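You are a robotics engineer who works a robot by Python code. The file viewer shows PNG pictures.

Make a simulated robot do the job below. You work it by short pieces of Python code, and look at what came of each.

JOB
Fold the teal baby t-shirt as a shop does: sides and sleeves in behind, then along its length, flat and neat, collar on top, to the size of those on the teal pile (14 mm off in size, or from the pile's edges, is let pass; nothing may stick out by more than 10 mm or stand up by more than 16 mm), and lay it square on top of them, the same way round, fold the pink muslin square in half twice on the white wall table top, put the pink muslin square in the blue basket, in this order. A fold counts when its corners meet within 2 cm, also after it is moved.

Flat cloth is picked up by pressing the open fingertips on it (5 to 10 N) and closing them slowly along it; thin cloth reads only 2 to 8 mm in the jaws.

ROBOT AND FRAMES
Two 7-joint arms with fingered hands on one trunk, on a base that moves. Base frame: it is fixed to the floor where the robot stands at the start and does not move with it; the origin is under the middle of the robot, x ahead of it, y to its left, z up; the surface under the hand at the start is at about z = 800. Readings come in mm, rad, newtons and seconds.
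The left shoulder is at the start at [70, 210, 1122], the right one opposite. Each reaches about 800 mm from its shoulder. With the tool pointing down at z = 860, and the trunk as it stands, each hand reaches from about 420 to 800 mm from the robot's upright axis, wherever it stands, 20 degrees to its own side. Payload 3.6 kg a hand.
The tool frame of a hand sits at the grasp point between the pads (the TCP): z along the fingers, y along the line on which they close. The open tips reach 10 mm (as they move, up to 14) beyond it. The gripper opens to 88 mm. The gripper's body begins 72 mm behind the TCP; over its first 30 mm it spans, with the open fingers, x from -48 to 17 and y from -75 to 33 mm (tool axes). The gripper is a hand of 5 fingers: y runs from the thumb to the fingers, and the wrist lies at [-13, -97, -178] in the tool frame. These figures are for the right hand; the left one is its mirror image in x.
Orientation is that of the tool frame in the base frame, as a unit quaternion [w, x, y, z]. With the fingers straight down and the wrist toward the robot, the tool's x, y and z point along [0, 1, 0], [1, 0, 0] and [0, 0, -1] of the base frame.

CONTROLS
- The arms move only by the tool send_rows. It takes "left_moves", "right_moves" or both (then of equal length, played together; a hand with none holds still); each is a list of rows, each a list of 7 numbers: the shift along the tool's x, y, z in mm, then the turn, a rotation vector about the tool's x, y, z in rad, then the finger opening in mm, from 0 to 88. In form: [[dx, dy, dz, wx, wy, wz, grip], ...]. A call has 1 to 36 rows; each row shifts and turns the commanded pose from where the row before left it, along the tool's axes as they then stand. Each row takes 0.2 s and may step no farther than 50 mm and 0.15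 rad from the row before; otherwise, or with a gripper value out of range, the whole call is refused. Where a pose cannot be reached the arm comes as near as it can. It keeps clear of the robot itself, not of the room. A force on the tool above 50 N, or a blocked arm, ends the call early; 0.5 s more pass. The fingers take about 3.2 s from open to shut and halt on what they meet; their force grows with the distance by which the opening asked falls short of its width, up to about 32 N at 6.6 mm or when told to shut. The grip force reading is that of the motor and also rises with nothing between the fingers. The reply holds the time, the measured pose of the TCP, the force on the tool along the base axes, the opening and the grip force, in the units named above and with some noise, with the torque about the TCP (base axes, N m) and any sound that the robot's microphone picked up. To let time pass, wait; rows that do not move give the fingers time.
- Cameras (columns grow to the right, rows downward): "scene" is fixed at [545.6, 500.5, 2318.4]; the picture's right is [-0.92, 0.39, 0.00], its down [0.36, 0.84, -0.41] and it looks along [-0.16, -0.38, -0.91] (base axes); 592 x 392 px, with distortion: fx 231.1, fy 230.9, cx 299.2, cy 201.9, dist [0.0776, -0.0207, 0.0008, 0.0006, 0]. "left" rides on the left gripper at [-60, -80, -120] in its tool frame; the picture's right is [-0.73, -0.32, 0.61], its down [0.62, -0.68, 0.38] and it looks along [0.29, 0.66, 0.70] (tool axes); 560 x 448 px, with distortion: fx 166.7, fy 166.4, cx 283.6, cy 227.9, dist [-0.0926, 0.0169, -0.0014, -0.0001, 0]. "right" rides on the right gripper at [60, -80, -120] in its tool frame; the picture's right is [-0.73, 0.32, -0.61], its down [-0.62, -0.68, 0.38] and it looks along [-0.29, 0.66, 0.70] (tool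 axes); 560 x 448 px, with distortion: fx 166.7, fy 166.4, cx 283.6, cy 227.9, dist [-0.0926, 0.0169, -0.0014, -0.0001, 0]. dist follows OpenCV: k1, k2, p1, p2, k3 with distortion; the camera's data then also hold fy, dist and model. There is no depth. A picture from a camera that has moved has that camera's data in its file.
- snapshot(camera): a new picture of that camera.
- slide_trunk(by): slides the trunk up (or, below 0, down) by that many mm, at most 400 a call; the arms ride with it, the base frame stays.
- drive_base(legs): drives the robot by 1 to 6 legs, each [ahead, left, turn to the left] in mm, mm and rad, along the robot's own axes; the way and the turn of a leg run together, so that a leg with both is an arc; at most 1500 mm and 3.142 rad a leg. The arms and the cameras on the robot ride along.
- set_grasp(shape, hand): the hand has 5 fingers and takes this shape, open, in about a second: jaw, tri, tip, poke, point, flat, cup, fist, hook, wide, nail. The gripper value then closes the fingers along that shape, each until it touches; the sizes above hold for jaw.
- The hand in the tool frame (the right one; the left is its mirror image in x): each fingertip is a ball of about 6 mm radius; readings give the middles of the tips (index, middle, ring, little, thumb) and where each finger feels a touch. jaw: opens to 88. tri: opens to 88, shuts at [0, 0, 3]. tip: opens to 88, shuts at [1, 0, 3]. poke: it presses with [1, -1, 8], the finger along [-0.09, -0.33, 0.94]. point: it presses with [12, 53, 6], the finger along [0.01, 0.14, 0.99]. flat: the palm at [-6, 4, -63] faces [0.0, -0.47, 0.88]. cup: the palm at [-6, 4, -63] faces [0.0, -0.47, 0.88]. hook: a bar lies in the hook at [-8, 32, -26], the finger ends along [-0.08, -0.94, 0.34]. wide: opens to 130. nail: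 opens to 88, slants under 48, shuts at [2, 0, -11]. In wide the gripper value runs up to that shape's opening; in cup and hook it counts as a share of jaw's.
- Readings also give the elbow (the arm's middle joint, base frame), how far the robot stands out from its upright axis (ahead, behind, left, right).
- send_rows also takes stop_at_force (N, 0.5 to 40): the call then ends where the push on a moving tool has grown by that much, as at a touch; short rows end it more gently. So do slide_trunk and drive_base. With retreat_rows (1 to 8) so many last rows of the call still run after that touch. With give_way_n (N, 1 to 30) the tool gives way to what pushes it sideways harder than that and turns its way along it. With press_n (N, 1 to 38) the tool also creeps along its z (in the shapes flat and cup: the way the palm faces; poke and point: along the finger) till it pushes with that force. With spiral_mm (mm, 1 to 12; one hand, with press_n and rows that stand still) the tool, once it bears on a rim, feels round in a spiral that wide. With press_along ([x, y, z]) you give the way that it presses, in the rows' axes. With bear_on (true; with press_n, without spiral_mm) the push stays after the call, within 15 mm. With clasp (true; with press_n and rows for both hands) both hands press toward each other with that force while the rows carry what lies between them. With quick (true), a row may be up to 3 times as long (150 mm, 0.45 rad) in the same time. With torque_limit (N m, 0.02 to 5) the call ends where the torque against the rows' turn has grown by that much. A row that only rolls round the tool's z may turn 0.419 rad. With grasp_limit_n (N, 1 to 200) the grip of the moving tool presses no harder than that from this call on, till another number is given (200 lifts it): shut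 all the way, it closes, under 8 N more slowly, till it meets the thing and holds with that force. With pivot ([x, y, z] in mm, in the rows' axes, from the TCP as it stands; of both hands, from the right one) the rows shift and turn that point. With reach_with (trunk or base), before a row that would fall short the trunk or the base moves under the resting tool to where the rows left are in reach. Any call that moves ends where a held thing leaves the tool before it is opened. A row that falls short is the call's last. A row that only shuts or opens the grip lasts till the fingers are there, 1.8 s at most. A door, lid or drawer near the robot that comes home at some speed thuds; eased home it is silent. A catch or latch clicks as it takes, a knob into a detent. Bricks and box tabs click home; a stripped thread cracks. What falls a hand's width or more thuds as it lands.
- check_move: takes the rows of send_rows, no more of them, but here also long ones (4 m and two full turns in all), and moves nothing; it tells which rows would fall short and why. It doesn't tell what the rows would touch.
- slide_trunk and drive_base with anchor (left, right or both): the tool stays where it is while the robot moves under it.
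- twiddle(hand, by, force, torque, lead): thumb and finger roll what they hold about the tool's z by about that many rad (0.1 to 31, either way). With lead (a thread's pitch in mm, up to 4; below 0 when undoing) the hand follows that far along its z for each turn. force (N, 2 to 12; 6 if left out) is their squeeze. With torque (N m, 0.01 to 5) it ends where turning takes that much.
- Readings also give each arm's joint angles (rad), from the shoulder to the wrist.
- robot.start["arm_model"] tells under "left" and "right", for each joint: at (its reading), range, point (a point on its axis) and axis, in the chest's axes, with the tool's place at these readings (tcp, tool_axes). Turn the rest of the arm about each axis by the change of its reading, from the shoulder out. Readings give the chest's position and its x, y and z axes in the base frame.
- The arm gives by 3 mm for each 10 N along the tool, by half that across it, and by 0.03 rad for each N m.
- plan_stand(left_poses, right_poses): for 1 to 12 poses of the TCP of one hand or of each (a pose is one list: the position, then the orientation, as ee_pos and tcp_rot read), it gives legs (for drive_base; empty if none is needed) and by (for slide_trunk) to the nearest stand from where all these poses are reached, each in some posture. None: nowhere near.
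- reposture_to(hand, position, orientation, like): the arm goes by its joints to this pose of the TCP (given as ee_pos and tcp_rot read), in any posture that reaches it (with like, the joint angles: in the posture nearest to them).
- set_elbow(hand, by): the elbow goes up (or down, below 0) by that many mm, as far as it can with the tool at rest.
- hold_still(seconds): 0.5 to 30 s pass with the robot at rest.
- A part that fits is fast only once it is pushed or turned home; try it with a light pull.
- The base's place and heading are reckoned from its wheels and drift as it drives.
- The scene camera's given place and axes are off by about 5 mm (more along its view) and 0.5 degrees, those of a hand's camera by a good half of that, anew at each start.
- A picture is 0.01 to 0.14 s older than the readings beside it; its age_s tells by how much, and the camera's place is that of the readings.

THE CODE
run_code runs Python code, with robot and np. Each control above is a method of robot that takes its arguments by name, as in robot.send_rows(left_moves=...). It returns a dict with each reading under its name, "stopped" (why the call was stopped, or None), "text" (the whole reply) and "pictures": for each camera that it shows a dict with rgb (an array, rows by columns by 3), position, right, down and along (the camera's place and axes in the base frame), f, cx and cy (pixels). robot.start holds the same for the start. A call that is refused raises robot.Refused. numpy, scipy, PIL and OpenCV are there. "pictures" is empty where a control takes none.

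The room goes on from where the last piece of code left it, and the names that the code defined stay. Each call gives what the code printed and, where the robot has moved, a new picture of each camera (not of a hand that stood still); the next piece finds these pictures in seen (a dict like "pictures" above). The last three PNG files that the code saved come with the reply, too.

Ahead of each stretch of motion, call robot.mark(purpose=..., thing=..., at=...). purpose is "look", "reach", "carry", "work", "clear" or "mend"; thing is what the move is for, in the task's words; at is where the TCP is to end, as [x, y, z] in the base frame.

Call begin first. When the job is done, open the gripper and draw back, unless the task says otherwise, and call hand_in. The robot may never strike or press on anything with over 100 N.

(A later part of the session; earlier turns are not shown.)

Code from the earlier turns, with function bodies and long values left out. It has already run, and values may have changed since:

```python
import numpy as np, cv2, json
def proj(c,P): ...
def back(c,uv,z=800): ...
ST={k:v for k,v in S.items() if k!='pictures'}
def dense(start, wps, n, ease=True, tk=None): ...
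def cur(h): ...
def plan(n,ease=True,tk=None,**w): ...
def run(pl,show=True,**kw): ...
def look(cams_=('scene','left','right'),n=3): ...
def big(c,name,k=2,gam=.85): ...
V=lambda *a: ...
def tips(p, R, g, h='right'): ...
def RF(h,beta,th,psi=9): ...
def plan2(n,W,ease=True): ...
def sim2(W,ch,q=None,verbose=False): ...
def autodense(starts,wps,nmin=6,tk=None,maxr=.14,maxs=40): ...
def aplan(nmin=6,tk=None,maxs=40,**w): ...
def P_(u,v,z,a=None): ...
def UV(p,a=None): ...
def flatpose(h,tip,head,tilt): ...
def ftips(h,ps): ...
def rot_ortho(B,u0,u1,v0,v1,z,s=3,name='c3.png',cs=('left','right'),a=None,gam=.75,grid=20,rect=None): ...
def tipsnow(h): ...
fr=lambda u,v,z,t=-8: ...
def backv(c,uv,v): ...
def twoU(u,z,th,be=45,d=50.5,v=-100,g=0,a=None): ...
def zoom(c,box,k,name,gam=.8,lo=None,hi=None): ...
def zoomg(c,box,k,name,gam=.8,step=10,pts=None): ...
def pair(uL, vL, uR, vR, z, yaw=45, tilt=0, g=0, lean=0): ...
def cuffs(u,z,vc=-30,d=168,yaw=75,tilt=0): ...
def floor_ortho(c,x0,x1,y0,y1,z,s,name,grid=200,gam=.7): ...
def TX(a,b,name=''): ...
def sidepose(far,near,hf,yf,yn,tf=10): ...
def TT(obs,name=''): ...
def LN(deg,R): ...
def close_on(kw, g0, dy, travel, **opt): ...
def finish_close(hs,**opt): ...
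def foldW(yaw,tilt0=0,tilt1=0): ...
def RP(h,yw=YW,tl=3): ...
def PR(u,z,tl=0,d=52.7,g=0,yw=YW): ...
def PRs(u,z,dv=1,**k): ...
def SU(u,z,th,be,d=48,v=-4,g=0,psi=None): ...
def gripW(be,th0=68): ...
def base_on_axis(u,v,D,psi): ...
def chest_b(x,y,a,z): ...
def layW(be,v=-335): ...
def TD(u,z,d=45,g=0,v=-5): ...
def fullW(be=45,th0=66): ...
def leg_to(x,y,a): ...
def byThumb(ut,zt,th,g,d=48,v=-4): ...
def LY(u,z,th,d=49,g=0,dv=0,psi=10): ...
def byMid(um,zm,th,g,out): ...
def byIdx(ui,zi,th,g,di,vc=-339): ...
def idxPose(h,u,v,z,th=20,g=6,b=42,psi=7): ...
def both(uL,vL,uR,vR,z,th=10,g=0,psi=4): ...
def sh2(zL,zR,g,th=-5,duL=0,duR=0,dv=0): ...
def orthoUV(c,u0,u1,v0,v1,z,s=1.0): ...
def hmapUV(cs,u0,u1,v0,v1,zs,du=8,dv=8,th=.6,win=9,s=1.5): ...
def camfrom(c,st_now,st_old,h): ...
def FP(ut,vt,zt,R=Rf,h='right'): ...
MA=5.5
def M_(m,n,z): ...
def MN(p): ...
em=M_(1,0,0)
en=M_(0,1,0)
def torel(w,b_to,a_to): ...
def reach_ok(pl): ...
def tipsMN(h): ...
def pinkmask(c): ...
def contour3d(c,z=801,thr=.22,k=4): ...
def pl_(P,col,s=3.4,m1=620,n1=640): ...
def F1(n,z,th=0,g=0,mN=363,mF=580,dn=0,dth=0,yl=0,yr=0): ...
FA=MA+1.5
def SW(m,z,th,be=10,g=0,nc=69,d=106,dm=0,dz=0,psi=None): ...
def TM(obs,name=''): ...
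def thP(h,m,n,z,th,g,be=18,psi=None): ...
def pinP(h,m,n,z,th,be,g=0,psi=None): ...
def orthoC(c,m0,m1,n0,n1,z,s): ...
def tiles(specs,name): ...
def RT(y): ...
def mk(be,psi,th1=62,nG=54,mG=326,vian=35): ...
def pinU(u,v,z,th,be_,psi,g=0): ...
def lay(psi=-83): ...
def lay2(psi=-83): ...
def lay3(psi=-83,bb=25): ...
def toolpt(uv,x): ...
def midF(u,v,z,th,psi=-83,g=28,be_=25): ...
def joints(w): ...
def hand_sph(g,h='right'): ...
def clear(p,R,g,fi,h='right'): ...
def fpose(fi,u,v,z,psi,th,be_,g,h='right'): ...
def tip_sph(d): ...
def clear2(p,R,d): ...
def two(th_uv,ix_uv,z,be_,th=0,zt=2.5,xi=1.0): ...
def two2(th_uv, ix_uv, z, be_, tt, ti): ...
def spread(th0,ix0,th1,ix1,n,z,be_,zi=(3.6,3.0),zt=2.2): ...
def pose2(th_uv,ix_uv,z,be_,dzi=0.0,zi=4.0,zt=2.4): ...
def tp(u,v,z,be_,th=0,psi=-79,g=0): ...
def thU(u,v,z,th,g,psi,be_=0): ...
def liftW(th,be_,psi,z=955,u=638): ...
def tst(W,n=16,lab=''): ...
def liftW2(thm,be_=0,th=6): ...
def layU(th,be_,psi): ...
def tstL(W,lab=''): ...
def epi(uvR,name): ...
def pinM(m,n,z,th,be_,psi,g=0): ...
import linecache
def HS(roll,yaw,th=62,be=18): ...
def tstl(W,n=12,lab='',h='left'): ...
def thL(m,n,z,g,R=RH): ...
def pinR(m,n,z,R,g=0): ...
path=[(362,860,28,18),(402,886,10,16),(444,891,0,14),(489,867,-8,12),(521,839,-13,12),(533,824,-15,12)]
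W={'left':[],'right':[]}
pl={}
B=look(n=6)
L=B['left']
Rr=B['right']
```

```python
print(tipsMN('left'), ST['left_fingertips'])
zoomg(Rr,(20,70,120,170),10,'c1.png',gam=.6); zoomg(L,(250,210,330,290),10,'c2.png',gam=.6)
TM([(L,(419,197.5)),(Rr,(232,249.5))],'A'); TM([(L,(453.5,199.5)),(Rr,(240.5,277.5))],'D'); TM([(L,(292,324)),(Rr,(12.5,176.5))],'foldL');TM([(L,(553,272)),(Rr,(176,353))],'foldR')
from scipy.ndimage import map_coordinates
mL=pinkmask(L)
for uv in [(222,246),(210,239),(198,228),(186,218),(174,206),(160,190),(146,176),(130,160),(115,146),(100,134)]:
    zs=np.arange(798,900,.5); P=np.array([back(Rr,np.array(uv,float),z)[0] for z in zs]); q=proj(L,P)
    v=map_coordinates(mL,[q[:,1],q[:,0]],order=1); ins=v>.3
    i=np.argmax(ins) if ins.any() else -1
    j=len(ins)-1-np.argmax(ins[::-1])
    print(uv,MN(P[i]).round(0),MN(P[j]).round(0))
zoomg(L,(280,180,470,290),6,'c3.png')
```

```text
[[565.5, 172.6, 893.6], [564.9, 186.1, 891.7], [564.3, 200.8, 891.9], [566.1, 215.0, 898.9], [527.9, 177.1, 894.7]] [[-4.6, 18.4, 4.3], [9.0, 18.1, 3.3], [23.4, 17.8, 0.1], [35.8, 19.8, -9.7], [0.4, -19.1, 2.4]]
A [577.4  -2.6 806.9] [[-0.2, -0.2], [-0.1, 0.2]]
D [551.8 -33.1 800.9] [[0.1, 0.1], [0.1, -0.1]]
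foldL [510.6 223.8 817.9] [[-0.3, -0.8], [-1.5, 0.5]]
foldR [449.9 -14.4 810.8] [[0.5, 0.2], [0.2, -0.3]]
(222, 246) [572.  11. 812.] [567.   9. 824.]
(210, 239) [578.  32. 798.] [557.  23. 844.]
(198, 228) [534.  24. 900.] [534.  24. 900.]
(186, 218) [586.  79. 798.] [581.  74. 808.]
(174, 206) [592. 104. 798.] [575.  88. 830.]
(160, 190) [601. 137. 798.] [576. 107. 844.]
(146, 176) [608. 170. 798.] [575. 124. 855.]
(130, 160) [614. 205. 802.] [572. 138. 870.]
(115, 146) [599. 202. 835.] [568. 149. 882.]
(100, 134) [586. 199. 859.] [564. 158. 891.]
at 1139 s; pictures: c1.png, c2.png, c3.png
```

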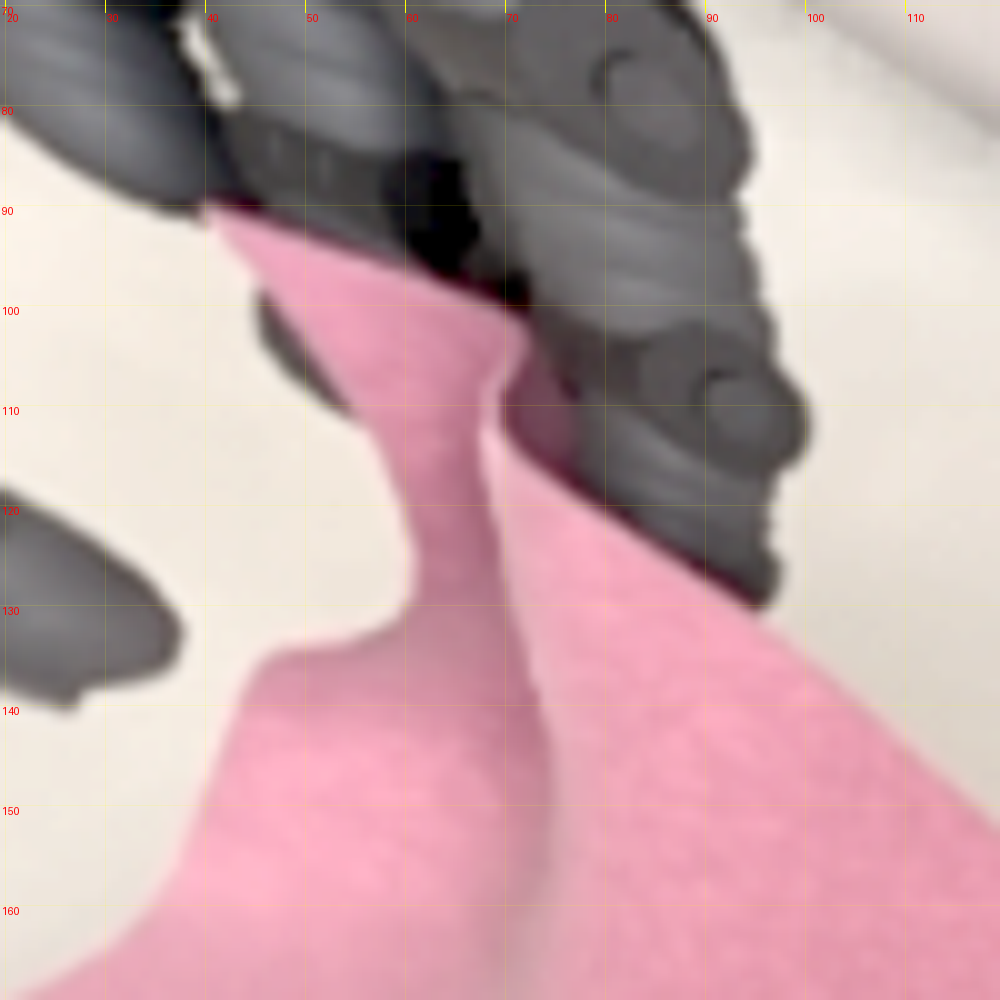

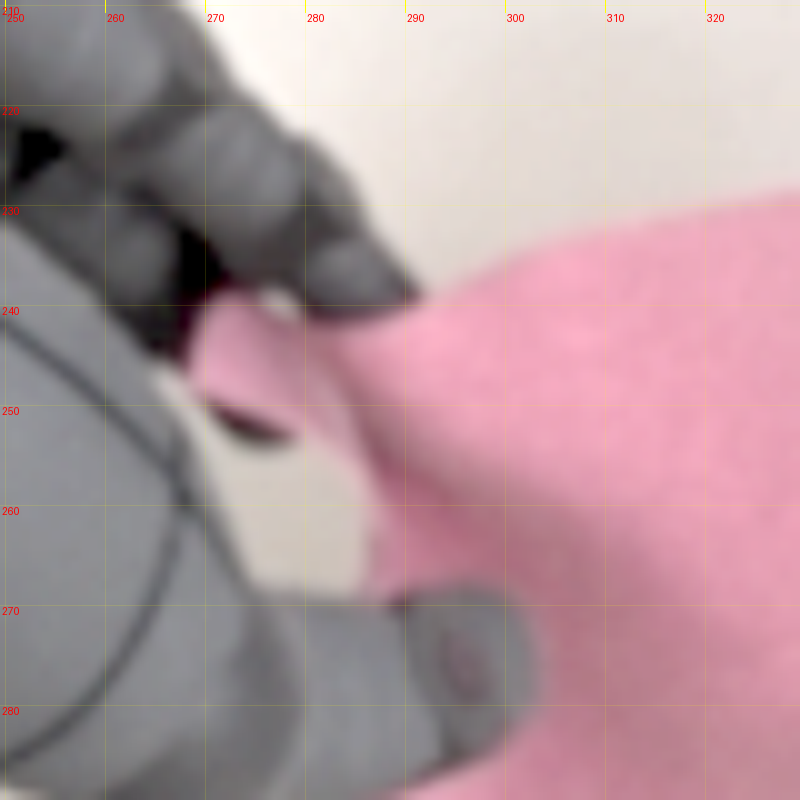

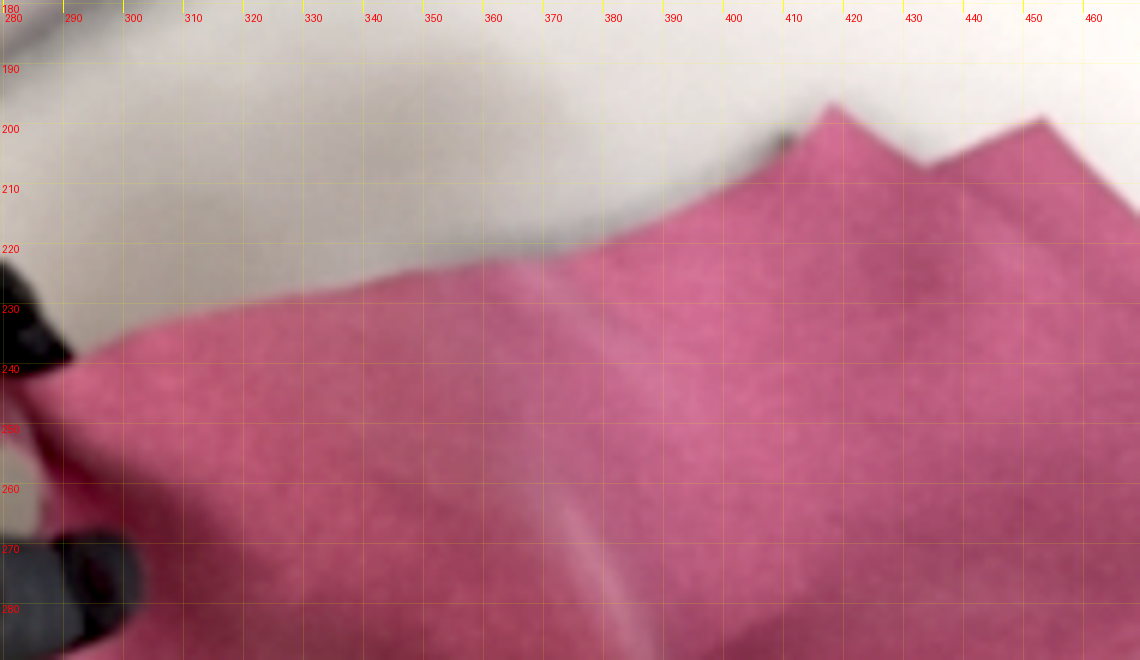

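```python
Rs=RF('right',2,-2,MA)
a=thP('right',556,9,834,-2,32,2,MA); b=thP('right',556,9,816,-2,32,2,MA)
p,R,_=cur('left')
pl=aplan(10,tk=[0,.75,1],right=[a,b],left=[(p+R[:,1]*10,R,4),(p+R[:,1]*12,R,0)])
print(MN(tips(*b)).round(1).tolist(),[int(np.linalg.norm(x[0]+x[1]@V(-60,-80,-120)-y[0]-y[1]@V(60,-80,-120))) for x,y in zip(pl['left'],pl['right'])])
assert reach_ok(pl)
robot.mark(purpose='mend',thing='pink muslin square, take the top corner again',at=b[0].round().tolist())
r=run(pl,grasp_limit_n=6)
print(tipsMN('left'),tipsMN('right'))
B=look(('left','right'),n=6); L=B['left']; Rr=B['right']
zoomg(L,(270,130,500,290),5,'c1.png'); zoomg(Rr,(170,190,330,330),6,'c2.png')
```

```text
[[600.9, 13.6, 812.7], [600.9, 0.5, 812.3], [602.0, -13.5, 814.5], [603.4, -27.0, 825.3], [556.0, 9.0, 816.0]] [153, 144, 131, 116, 106, 104, 109, 113, 116, 118]
t 1141.9 stopped None
  left [539.5, 230.9, 896.9] F [0.8, -0.4, 0.6] open 0.0 ff 5.8 elbow [157.0, 346.0, 1017.0]
  right [576.2, 65.4, 816.5] F [-0.8, 0.1, 0.5] open 32.3 ff 0.0 elbow [240.0, -115.0, 1060.0]
  err right [ 0.7  1.  -0.3] deg 0.5
  err left [0.1 0.3 0. ] deg 0.4
[[562.3, 172.1, 894.4], [559.3, 185.9, 891.1], [557.9, 201.4, 892.2], [558.8, 215.4, 898.5], [551.5, 177.2, 893.2]] [[602.1, 15.0, 813.1], [602.0, -0.3, 812.6], [601.9, -12.5, 815.0], [603.9, -26.4, 824.4], [558.3, 9.5, 815.2]]
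at 1142 s; pictures: scene, right, left, c1.png, c2.png
```

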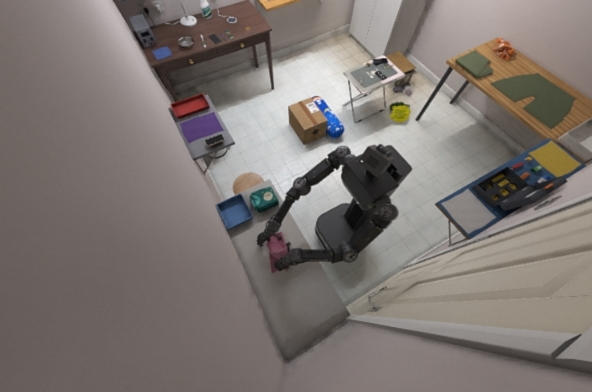

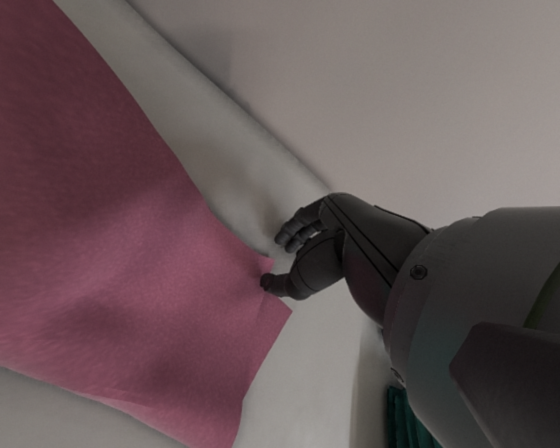

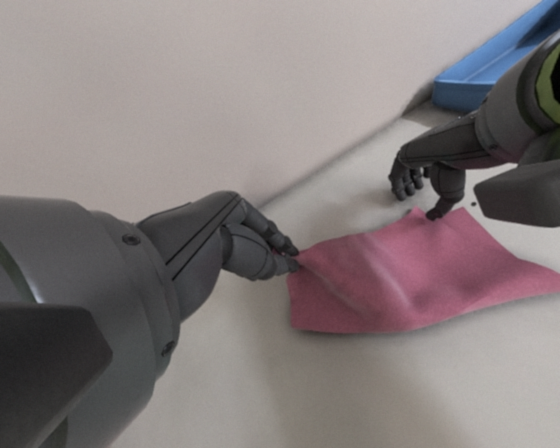

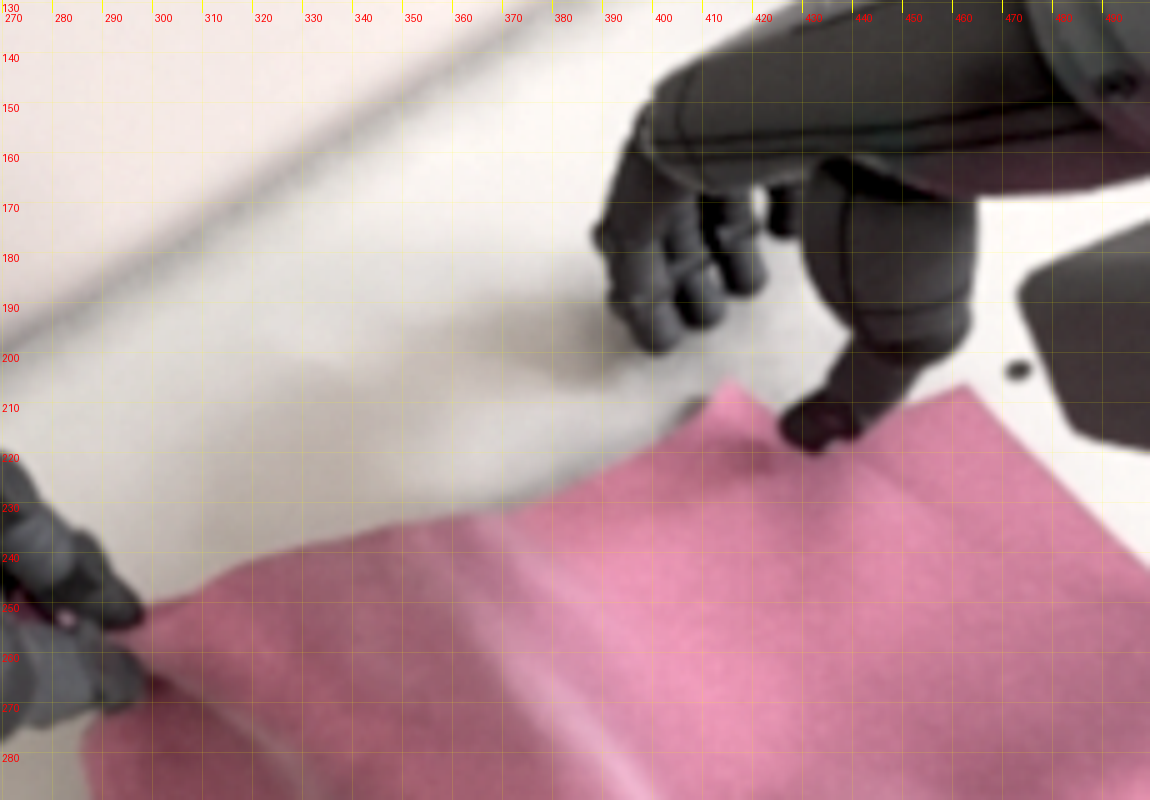

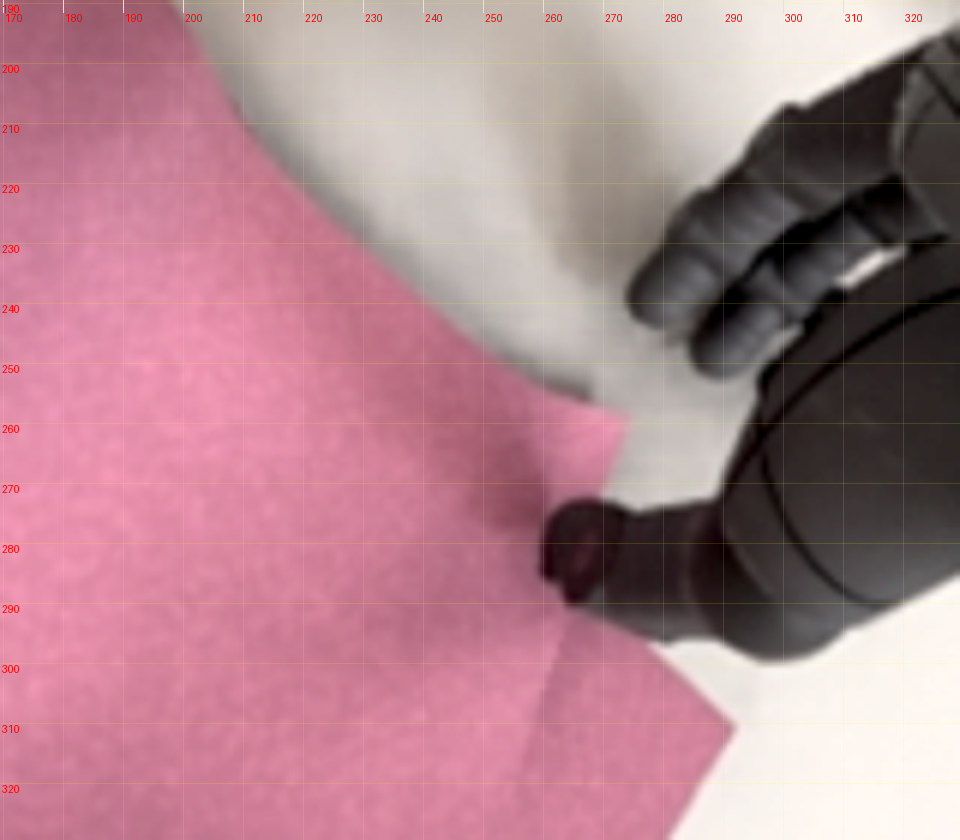

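```python
p,R,_=cur('right')
pl={'right':[(p-V(0,0,1.5*k)-em*min(1.5,.5*k),R,32) for k in range(1,8)]}
r=run(pl,stop_at_force=3)
print(tipsMN('right'),ST.get('right_touch'))
p,R,_=cur('right')
q=[(p-em*(32-g)/2,R,g) for g in (28,24,20,16,12)]
q+=[(p-em*x,R,0) for x in (12,14,16,17,17,17,17)]
r=run({'right':q},press_n=2.5,grasp_limit_n=6); finish_close(['right'])
print(tipsMN('right'),ST['right_fingertips'])
B=look(('left','right'),n=6); L=B['left']; Rr=B['right']
zoomg(L,(370,150,500,260),8,'c1.png'); zoomg(Rr,(200,210,330,330),7,'c2.png')
```

```text
t 1143.8 stopped stopped in row 7 (right hand): the force on the tool changed by as much as was asked; the commanded pose now lies on the row's line, as far along as the tool got
  left [539.6, 230.6, 896.9] F [1.0, -0.3, 0.7] open 0.0 ff 6.1 elbow [157.0, 346.0, 1017.0]
  right [574.3, 64.9, 810.7] F [-0.4, 0.2, 1.5] open 32.6 ff 0.1 elbow [238.0, -115.0, 1057.0]
  err right [-0.4 -0.4  4.7] deg 0.0
[[600.2, 14.7, 807.3], [600.0, 0.5, 806.4], [599.9, -12.8, 809.2], [601.9, -26.7, 818.6], [556.3, 9.2, 809.4]] [None, [-12.3, 20.2, 10.1], None, None, None]
t 1146.9 stopped stopped in row 12 (right hand): the held thing left the tool; the commanded pose is now the measured one
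  left [539.5, 230.8, 897.0] F [0.7, -0.3, 0.4] open 0.0 ff 5.7 elbow [157.0, 346.0, 1017.0]
  right [557.4, 63.1, 809.3] F [0.5, 0.7, 0.2] open 10.9 ff 6.3 elbow [237.0, -140.0, 1047.0]
  err right [ 0.  -0.2 -1.4] deg 0.5
t 1147.6 stopped None
  left [539.4, 230.9, 897.0] F [0.7, 0.0, 0.6] open 0.0 ff 6.7 elbow [157.0, 346.0, 1017.0]
  right [557.5, 63.2, 809.5] F [0.2, 0.5, 0.1] open 8.5 ff 5.9 elbow [237.0, -140.0, 1047.0]
[[569.1, 13.3, 807.2], [569.4, 0.5, 807.2], [565.9, -13.2, 808.6], [567.6, -27.0, 817.4], [556.6, 10.3, 809.2]] [[3.7, 8.2, 2.2], [-9.1, 8.4, 1.7], [-22.7, 4.9, 0.0], [-36.2, 6.2, -9.3], [0.8, -4.4, 0.5]]
at 1148 s; pictures: scene, right, c1.png, c2.png
```

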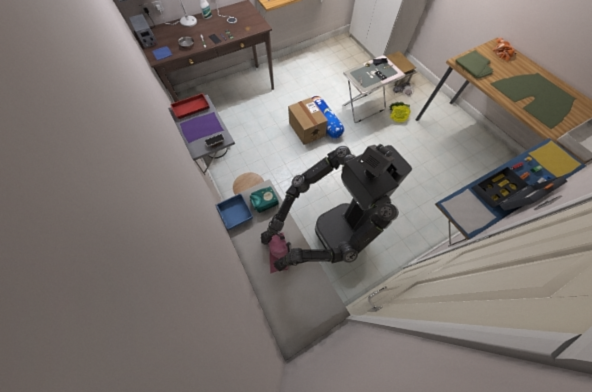

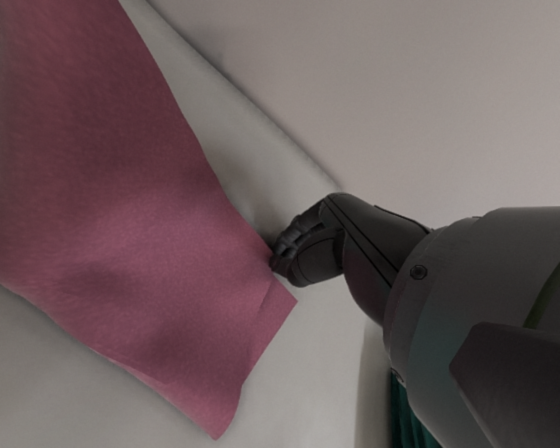

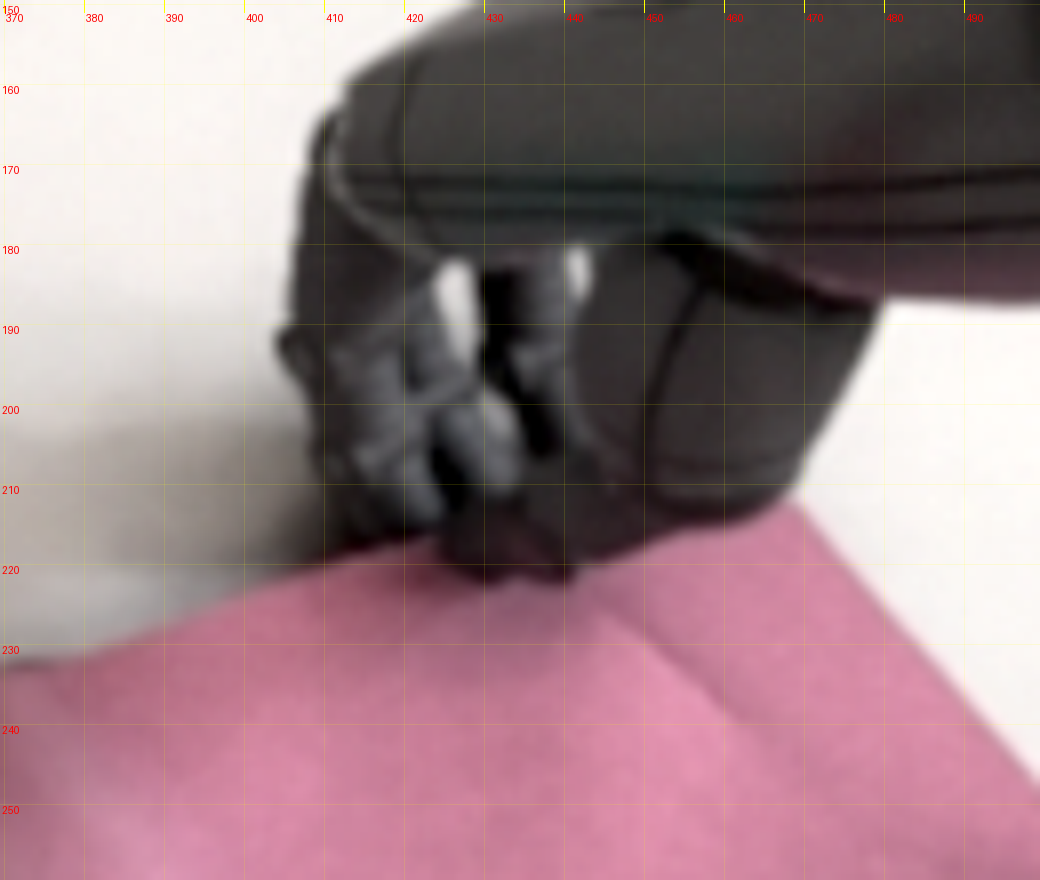

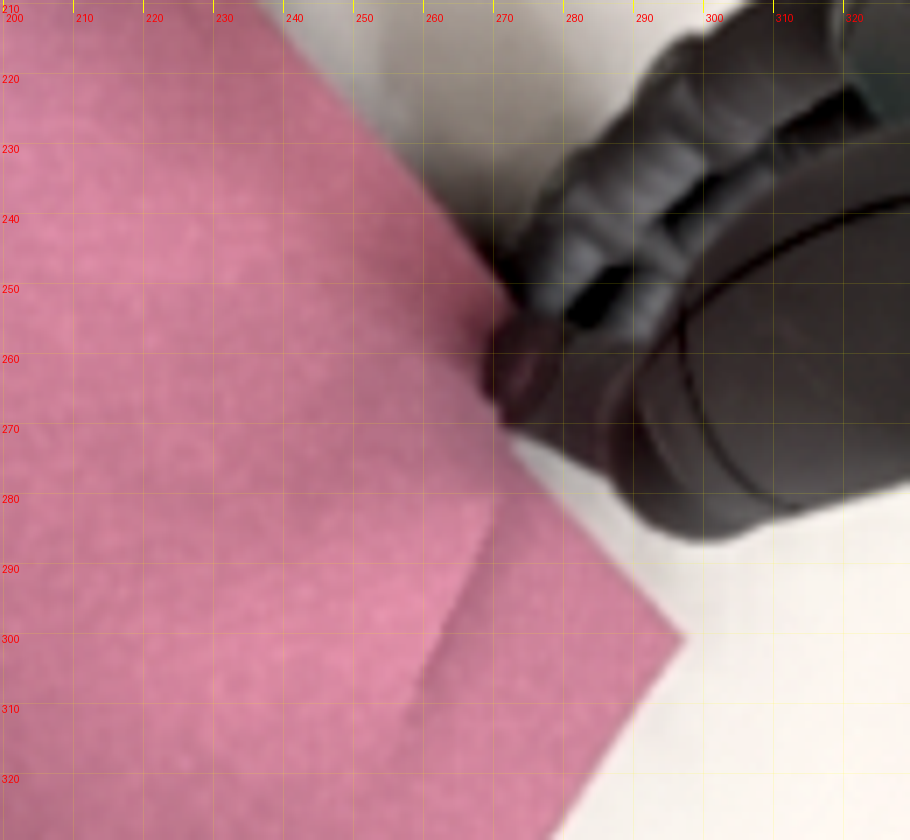

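```python
rot_ortho(B,400,620,-70,230,803,s=2.4,name='c3.png',cs=('left','right'),a=MA)
TM([(L,(469,212)),(Rr,(297,300.5))],'D')
tiles([[(L,515,595,-45,45,804,7),(Rr,515,595,-45,45,804,7)]],'c1.png')
zoomg(Rr,(250,230,310,300),14,'c2.png',gam=.45)
```

```text
D [543.9 -37.4 791.7] [[-0.3, 0.4], [0.6, -0.0]]
at 1148 s; pictures: t.png, c1.png, c2.png
```

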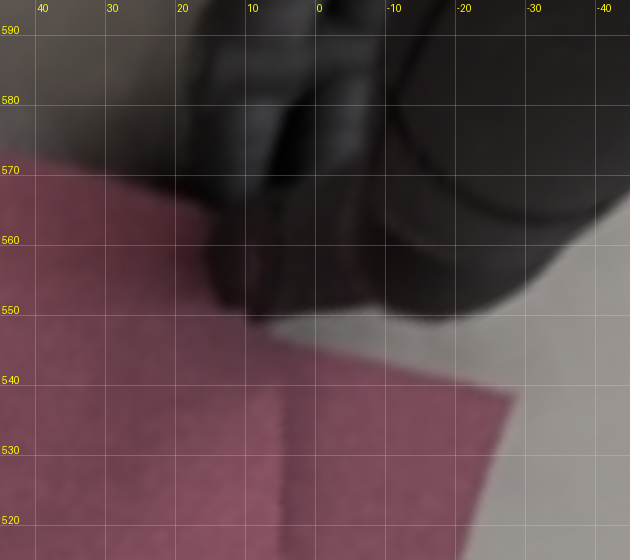

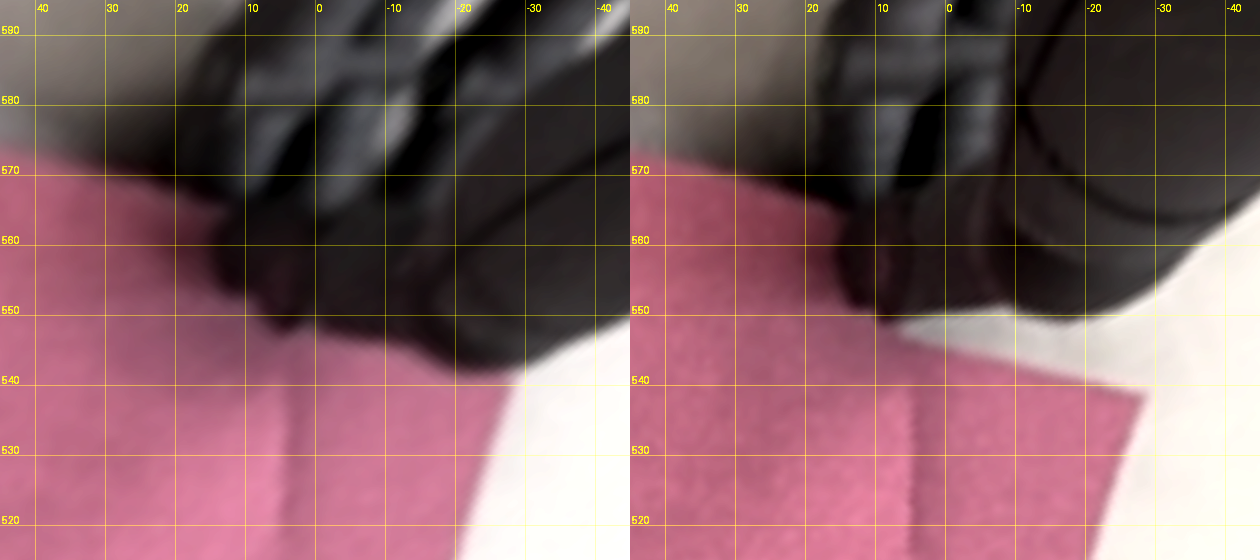

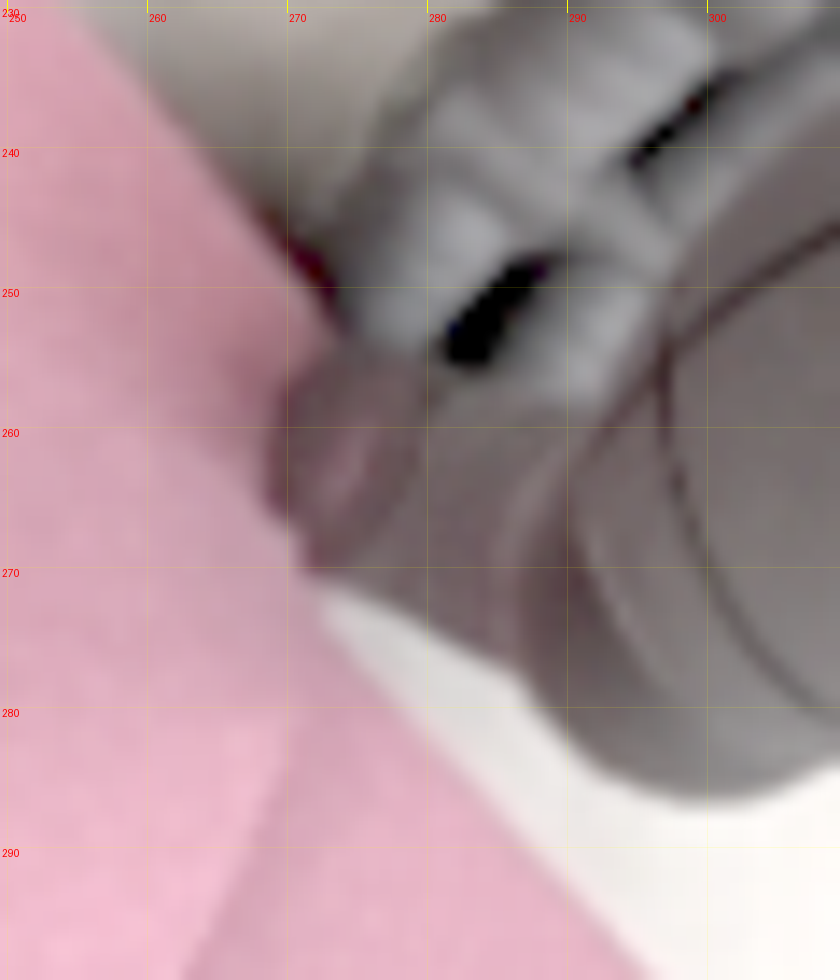

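```python
p,R,_=cur('right')
th=1.5
a=(p+V(0,0,3)+em*1,R,16)
b=thP('right',545,14,818,0,28,2,MA+6); c=thP('right',536.5,17,815,th,32,2,MA+10); d=thP('right',536.5,17,811,th,32,2,MA+10)
pl=plan(9,tk=[0,.25,.55,.85,1],right=[a,b,c,d])
assert reach_ok(pl)
r=run(pl,grasp_limit_n=12)
print(tipsMN('right'))
p,R,_=cur('right')
r=run({'right':[(p,R,32)]*7},press_n=6)
print(tipsMN('right'),ST.get('right_touch'))
B=look(('left','right'),n=4); L=B['left']; Rr=B['right']
tiles([[(L,505,595,-45,55,804,6),(Rr,505,595,-45,55,804,6)]],'c1.png')
```

```text
t 1150.5 stopped None
  left [539.5, 230.8, 896.9] F [0.8, -0.2, 0.5] open 0.0 ff 5.5 elbow [157.0, 346.0, 1017.0]
  right [554.2, 75.2, 812.4] F [-0.7, 0.3, 0.5] open 32.0 ff 0.2 elbow [235.0, -153.0, 1042.0]
  err right [-0.3  0.8 -0.8] deg 0.2
[[579.5, 30.5, 810.3], [581.4, 17.3, 809.4], [585.6, 3.3, 811.2], [588.5, -9.5, 821.5], [537.4, 18.6, 810.3]]
t 1152.0 stopped None
  left [539.0, 230.6, 897.4] F [0.9, -0.1, 0.6] open 0.0 ff 5.4 elbow [157.0, 346.0, 1018.0]
  right [554.1, 75.6, 811.6] F [-0.3, -0.1, 6.4] open 30.9 ff 0.2 elbow [235.0, -150.0, 1042.0]
  err right [-0.1  0.4 -0.8] deg 0.2
[[579.5, 30.9, 809.4], [581.3, 17.8, 808.5], [585.6, 3.7, 810.4], [588.5, -9.1, 820.6], [537.1, 19.2, 808.2]] [None, [-12.3, 20.2, 10.1], None, None, None]
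at 1152 s; pictures: scene, right, t.png, c1.png
```

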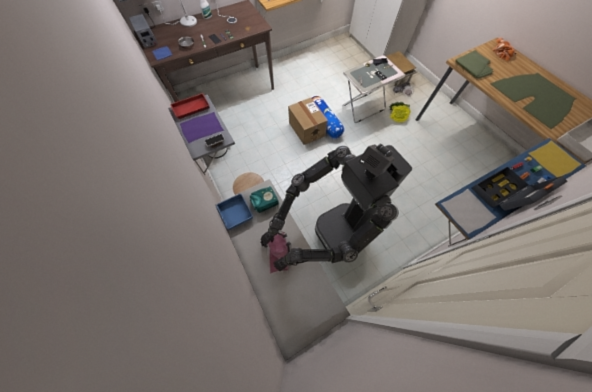

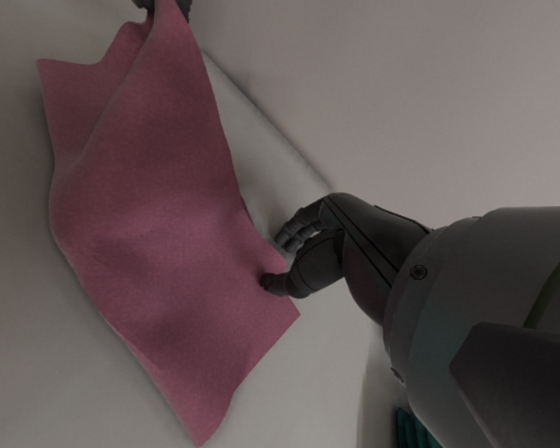

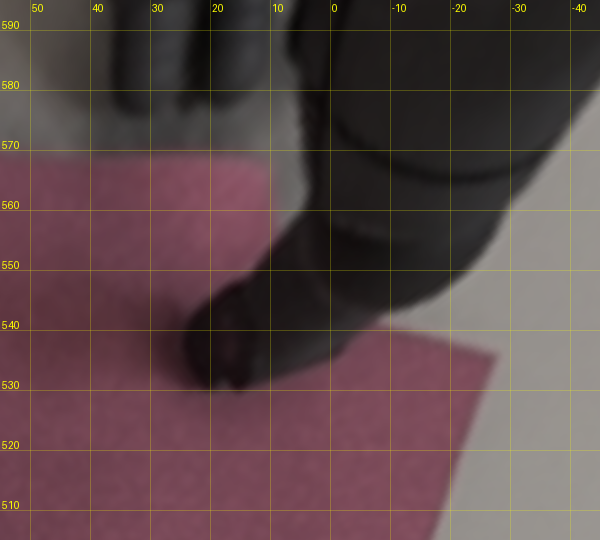

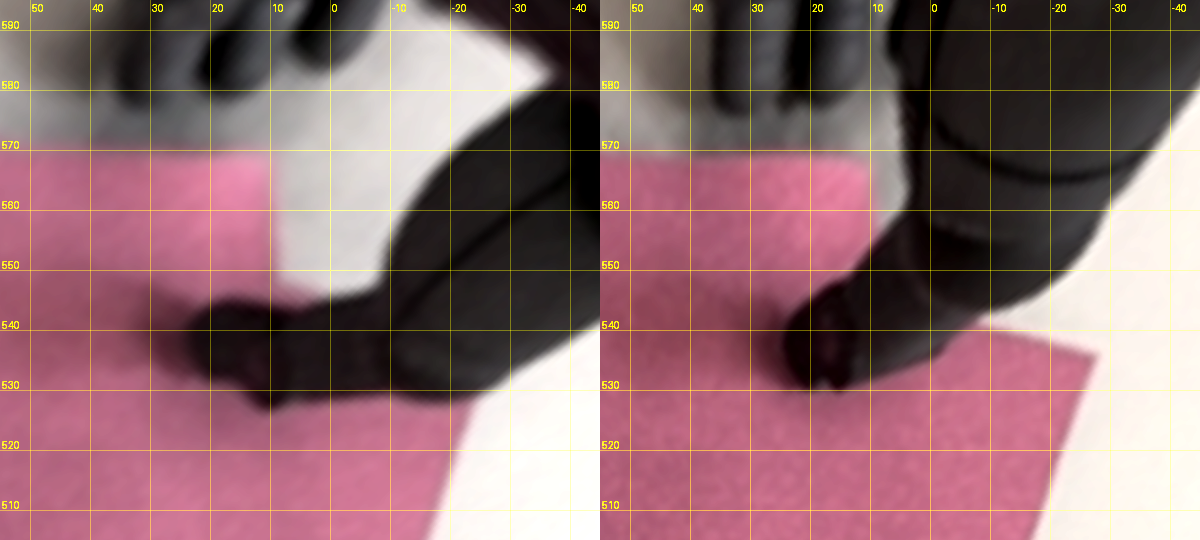

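```python
p0,R0,_=cur('right'); t0=tips(p0,R0,32)[4]
q=[]
for th,g in [(0,32),(-1.3,32),(-1.5,29),(-2,26),(-2.3,23),(-2.7,20),(-3.2,17),(-3.8,14),(-4.2,11),(-4.5,8),(-4.5,0),(-4.5,0),(-4.5,0),(-4.5,0),(-4.5,0),(-4.5,0)]:
    R=RF('right',2,th,MA+10); gg=max(g,3); q.append((t0-tips(np.zeros(3),R,gg)[4],R,g))
assert reach_ok({'right':q})
r=run({'right':q},press_n=7,grasp_limit_n=12); finish_close(['right'],press_n=5)
print(tipsMN('right'),ST['right_fingertips'])
B=look(('left','right'),n=6); L=B['left']; Rr=B['right']
zoomg(L,(370,150,500,260),8,'c1.png'); zoomg(Rr,(200,210,330,330),7,'c2.png')
```

```text
t 1155.6 stopped None
  left [539.1, 230.8, 897.2] F [0.9, 0.0, 0.7] open 0.0 ff 6.1 elbow [157.0, 346.0, 1018.0]
  right [542.2, 72.2, 809.6] F [2.1, 0.4, 7.6] open 7.5 ff 12.1 elbow [236.0, -149.0, 1044.0]
  err right [ 2.   0.4 -0.9] deg 0.9
[[554.3, 26.3, 807.0], [554.8, 12.0, 806.6], [554.6, -1.8, 807.3], [559.2, -15.0, 818.4], [545.9, 20.7, 810.5]] [[4.9, 8.8, 2.2], [-9.3, 6.8, 2.2], [-22.8, 4.2, 1.2], [-36.2, 5.6, -10.5], [0.9, -0.6, -0.8]]
at 1156 s; pictures: scene, right, c1.png, c2.png
```

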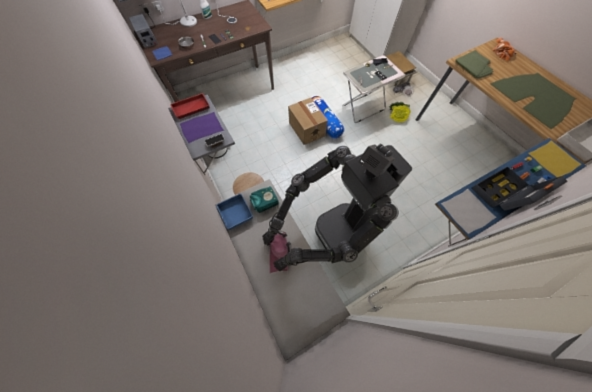

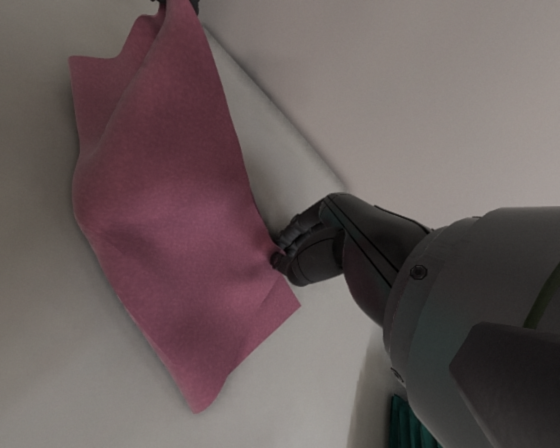

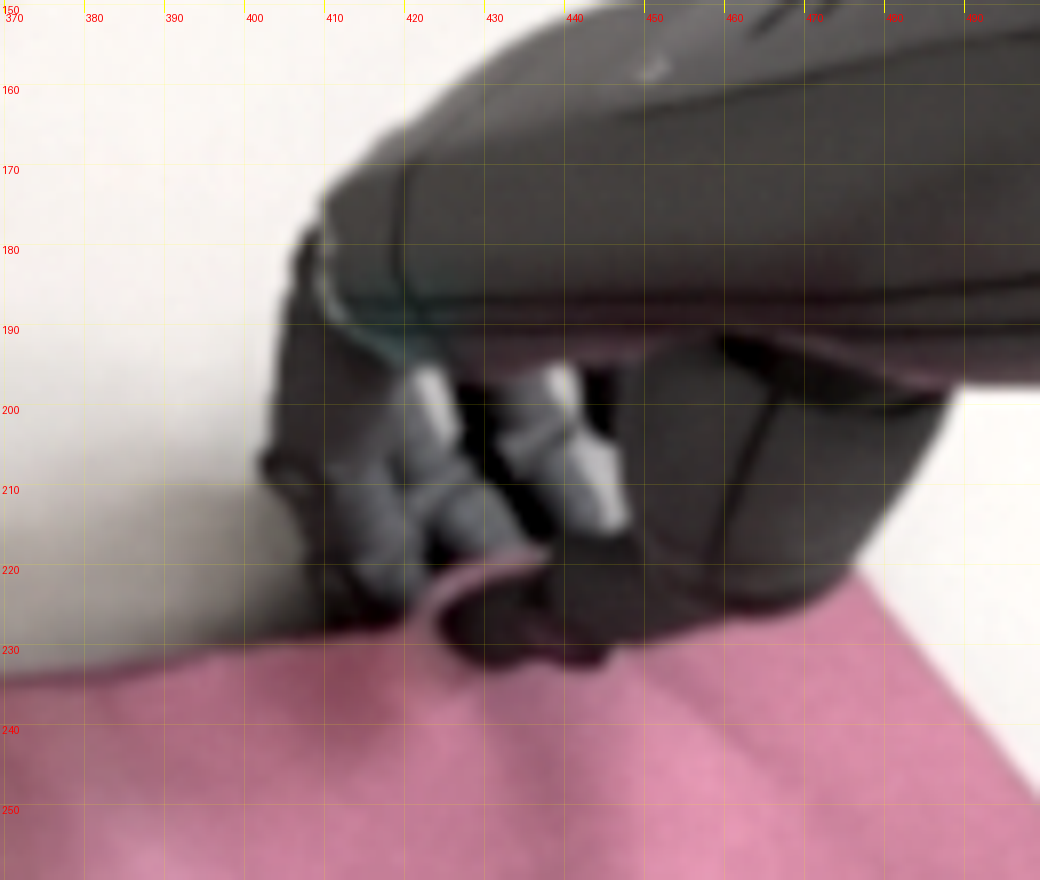

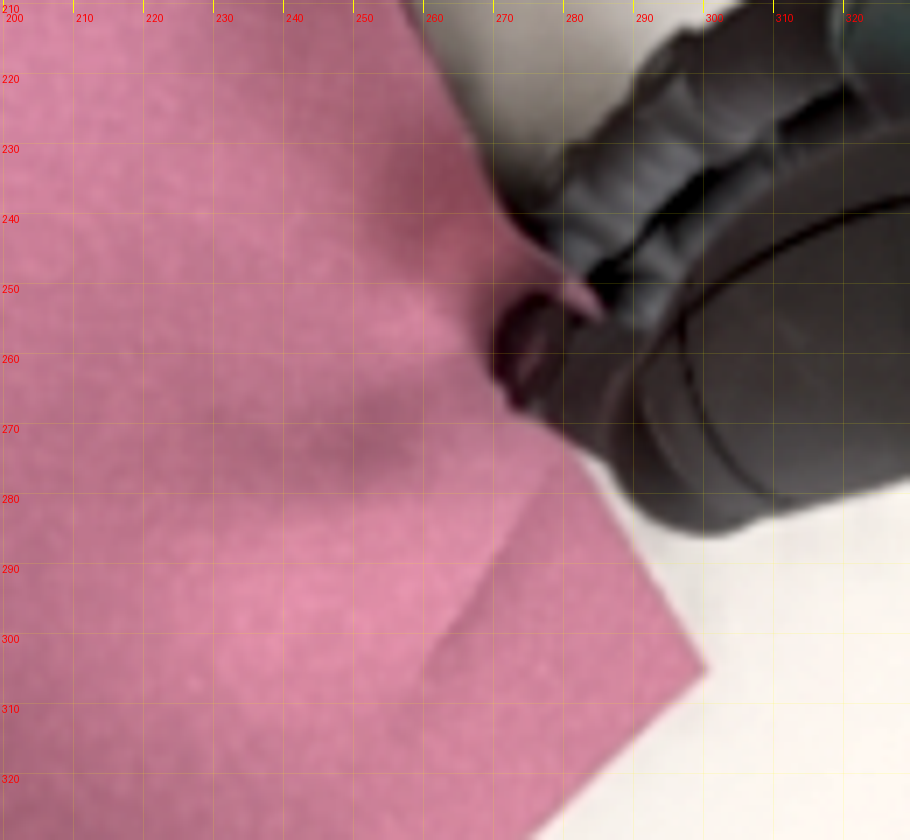

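```python
p,R,_=cur('right')
q=[(p+V(0,0,z),R,0) for z in (1.5,3,4,5,5,5)]
q+=dense(q[-1],[pinM(535,8,850,-2,10,MA+6)],7,True,None)
assert reach_ok({'right':q})
r=run({'right':q},grasp_limit_n=9); finish_close(['right'])
print(tipsMN('right'),ST['right_fingertips'])
B=look(('left','right'),n=6); L=B['left']; Rr=B['right']
big(L,'c1.png'); big(Rr,'c2.png')
```

```text
t 1158.7 stopped None
  left [539.5, 230.7, 897.0] F [1.0, 0.0, 0.5] open 0.0 ff 5.7 elbow [157.0, 346.0, 1017.0]
  right [531.1, 58.1, 849.7] F [-0.1, 0.6, 0.4] open 4.1 ff 9.4 elbow [232.0, -199.0, 1042.0]
  err right [-0.9 -0.6 -3.7] deg 0.5
[[540.8, 13.6, 847.9], [541.9, -2.0, 846.5], [538.0, -15.6, 844.3], [542.3, -28.6, 853.4], [532.3, 7.5, 849.5]] [[5.6, 7.3, 2.5], [-10.0, 6.8, 1.2], [-23.4, 1.6, 1.4], [-35.0, 4.2, -9.9], [0.7, -1.8, 0.4]]
at 1159 s; pictures: scene, right, c1.png, c2.png
```

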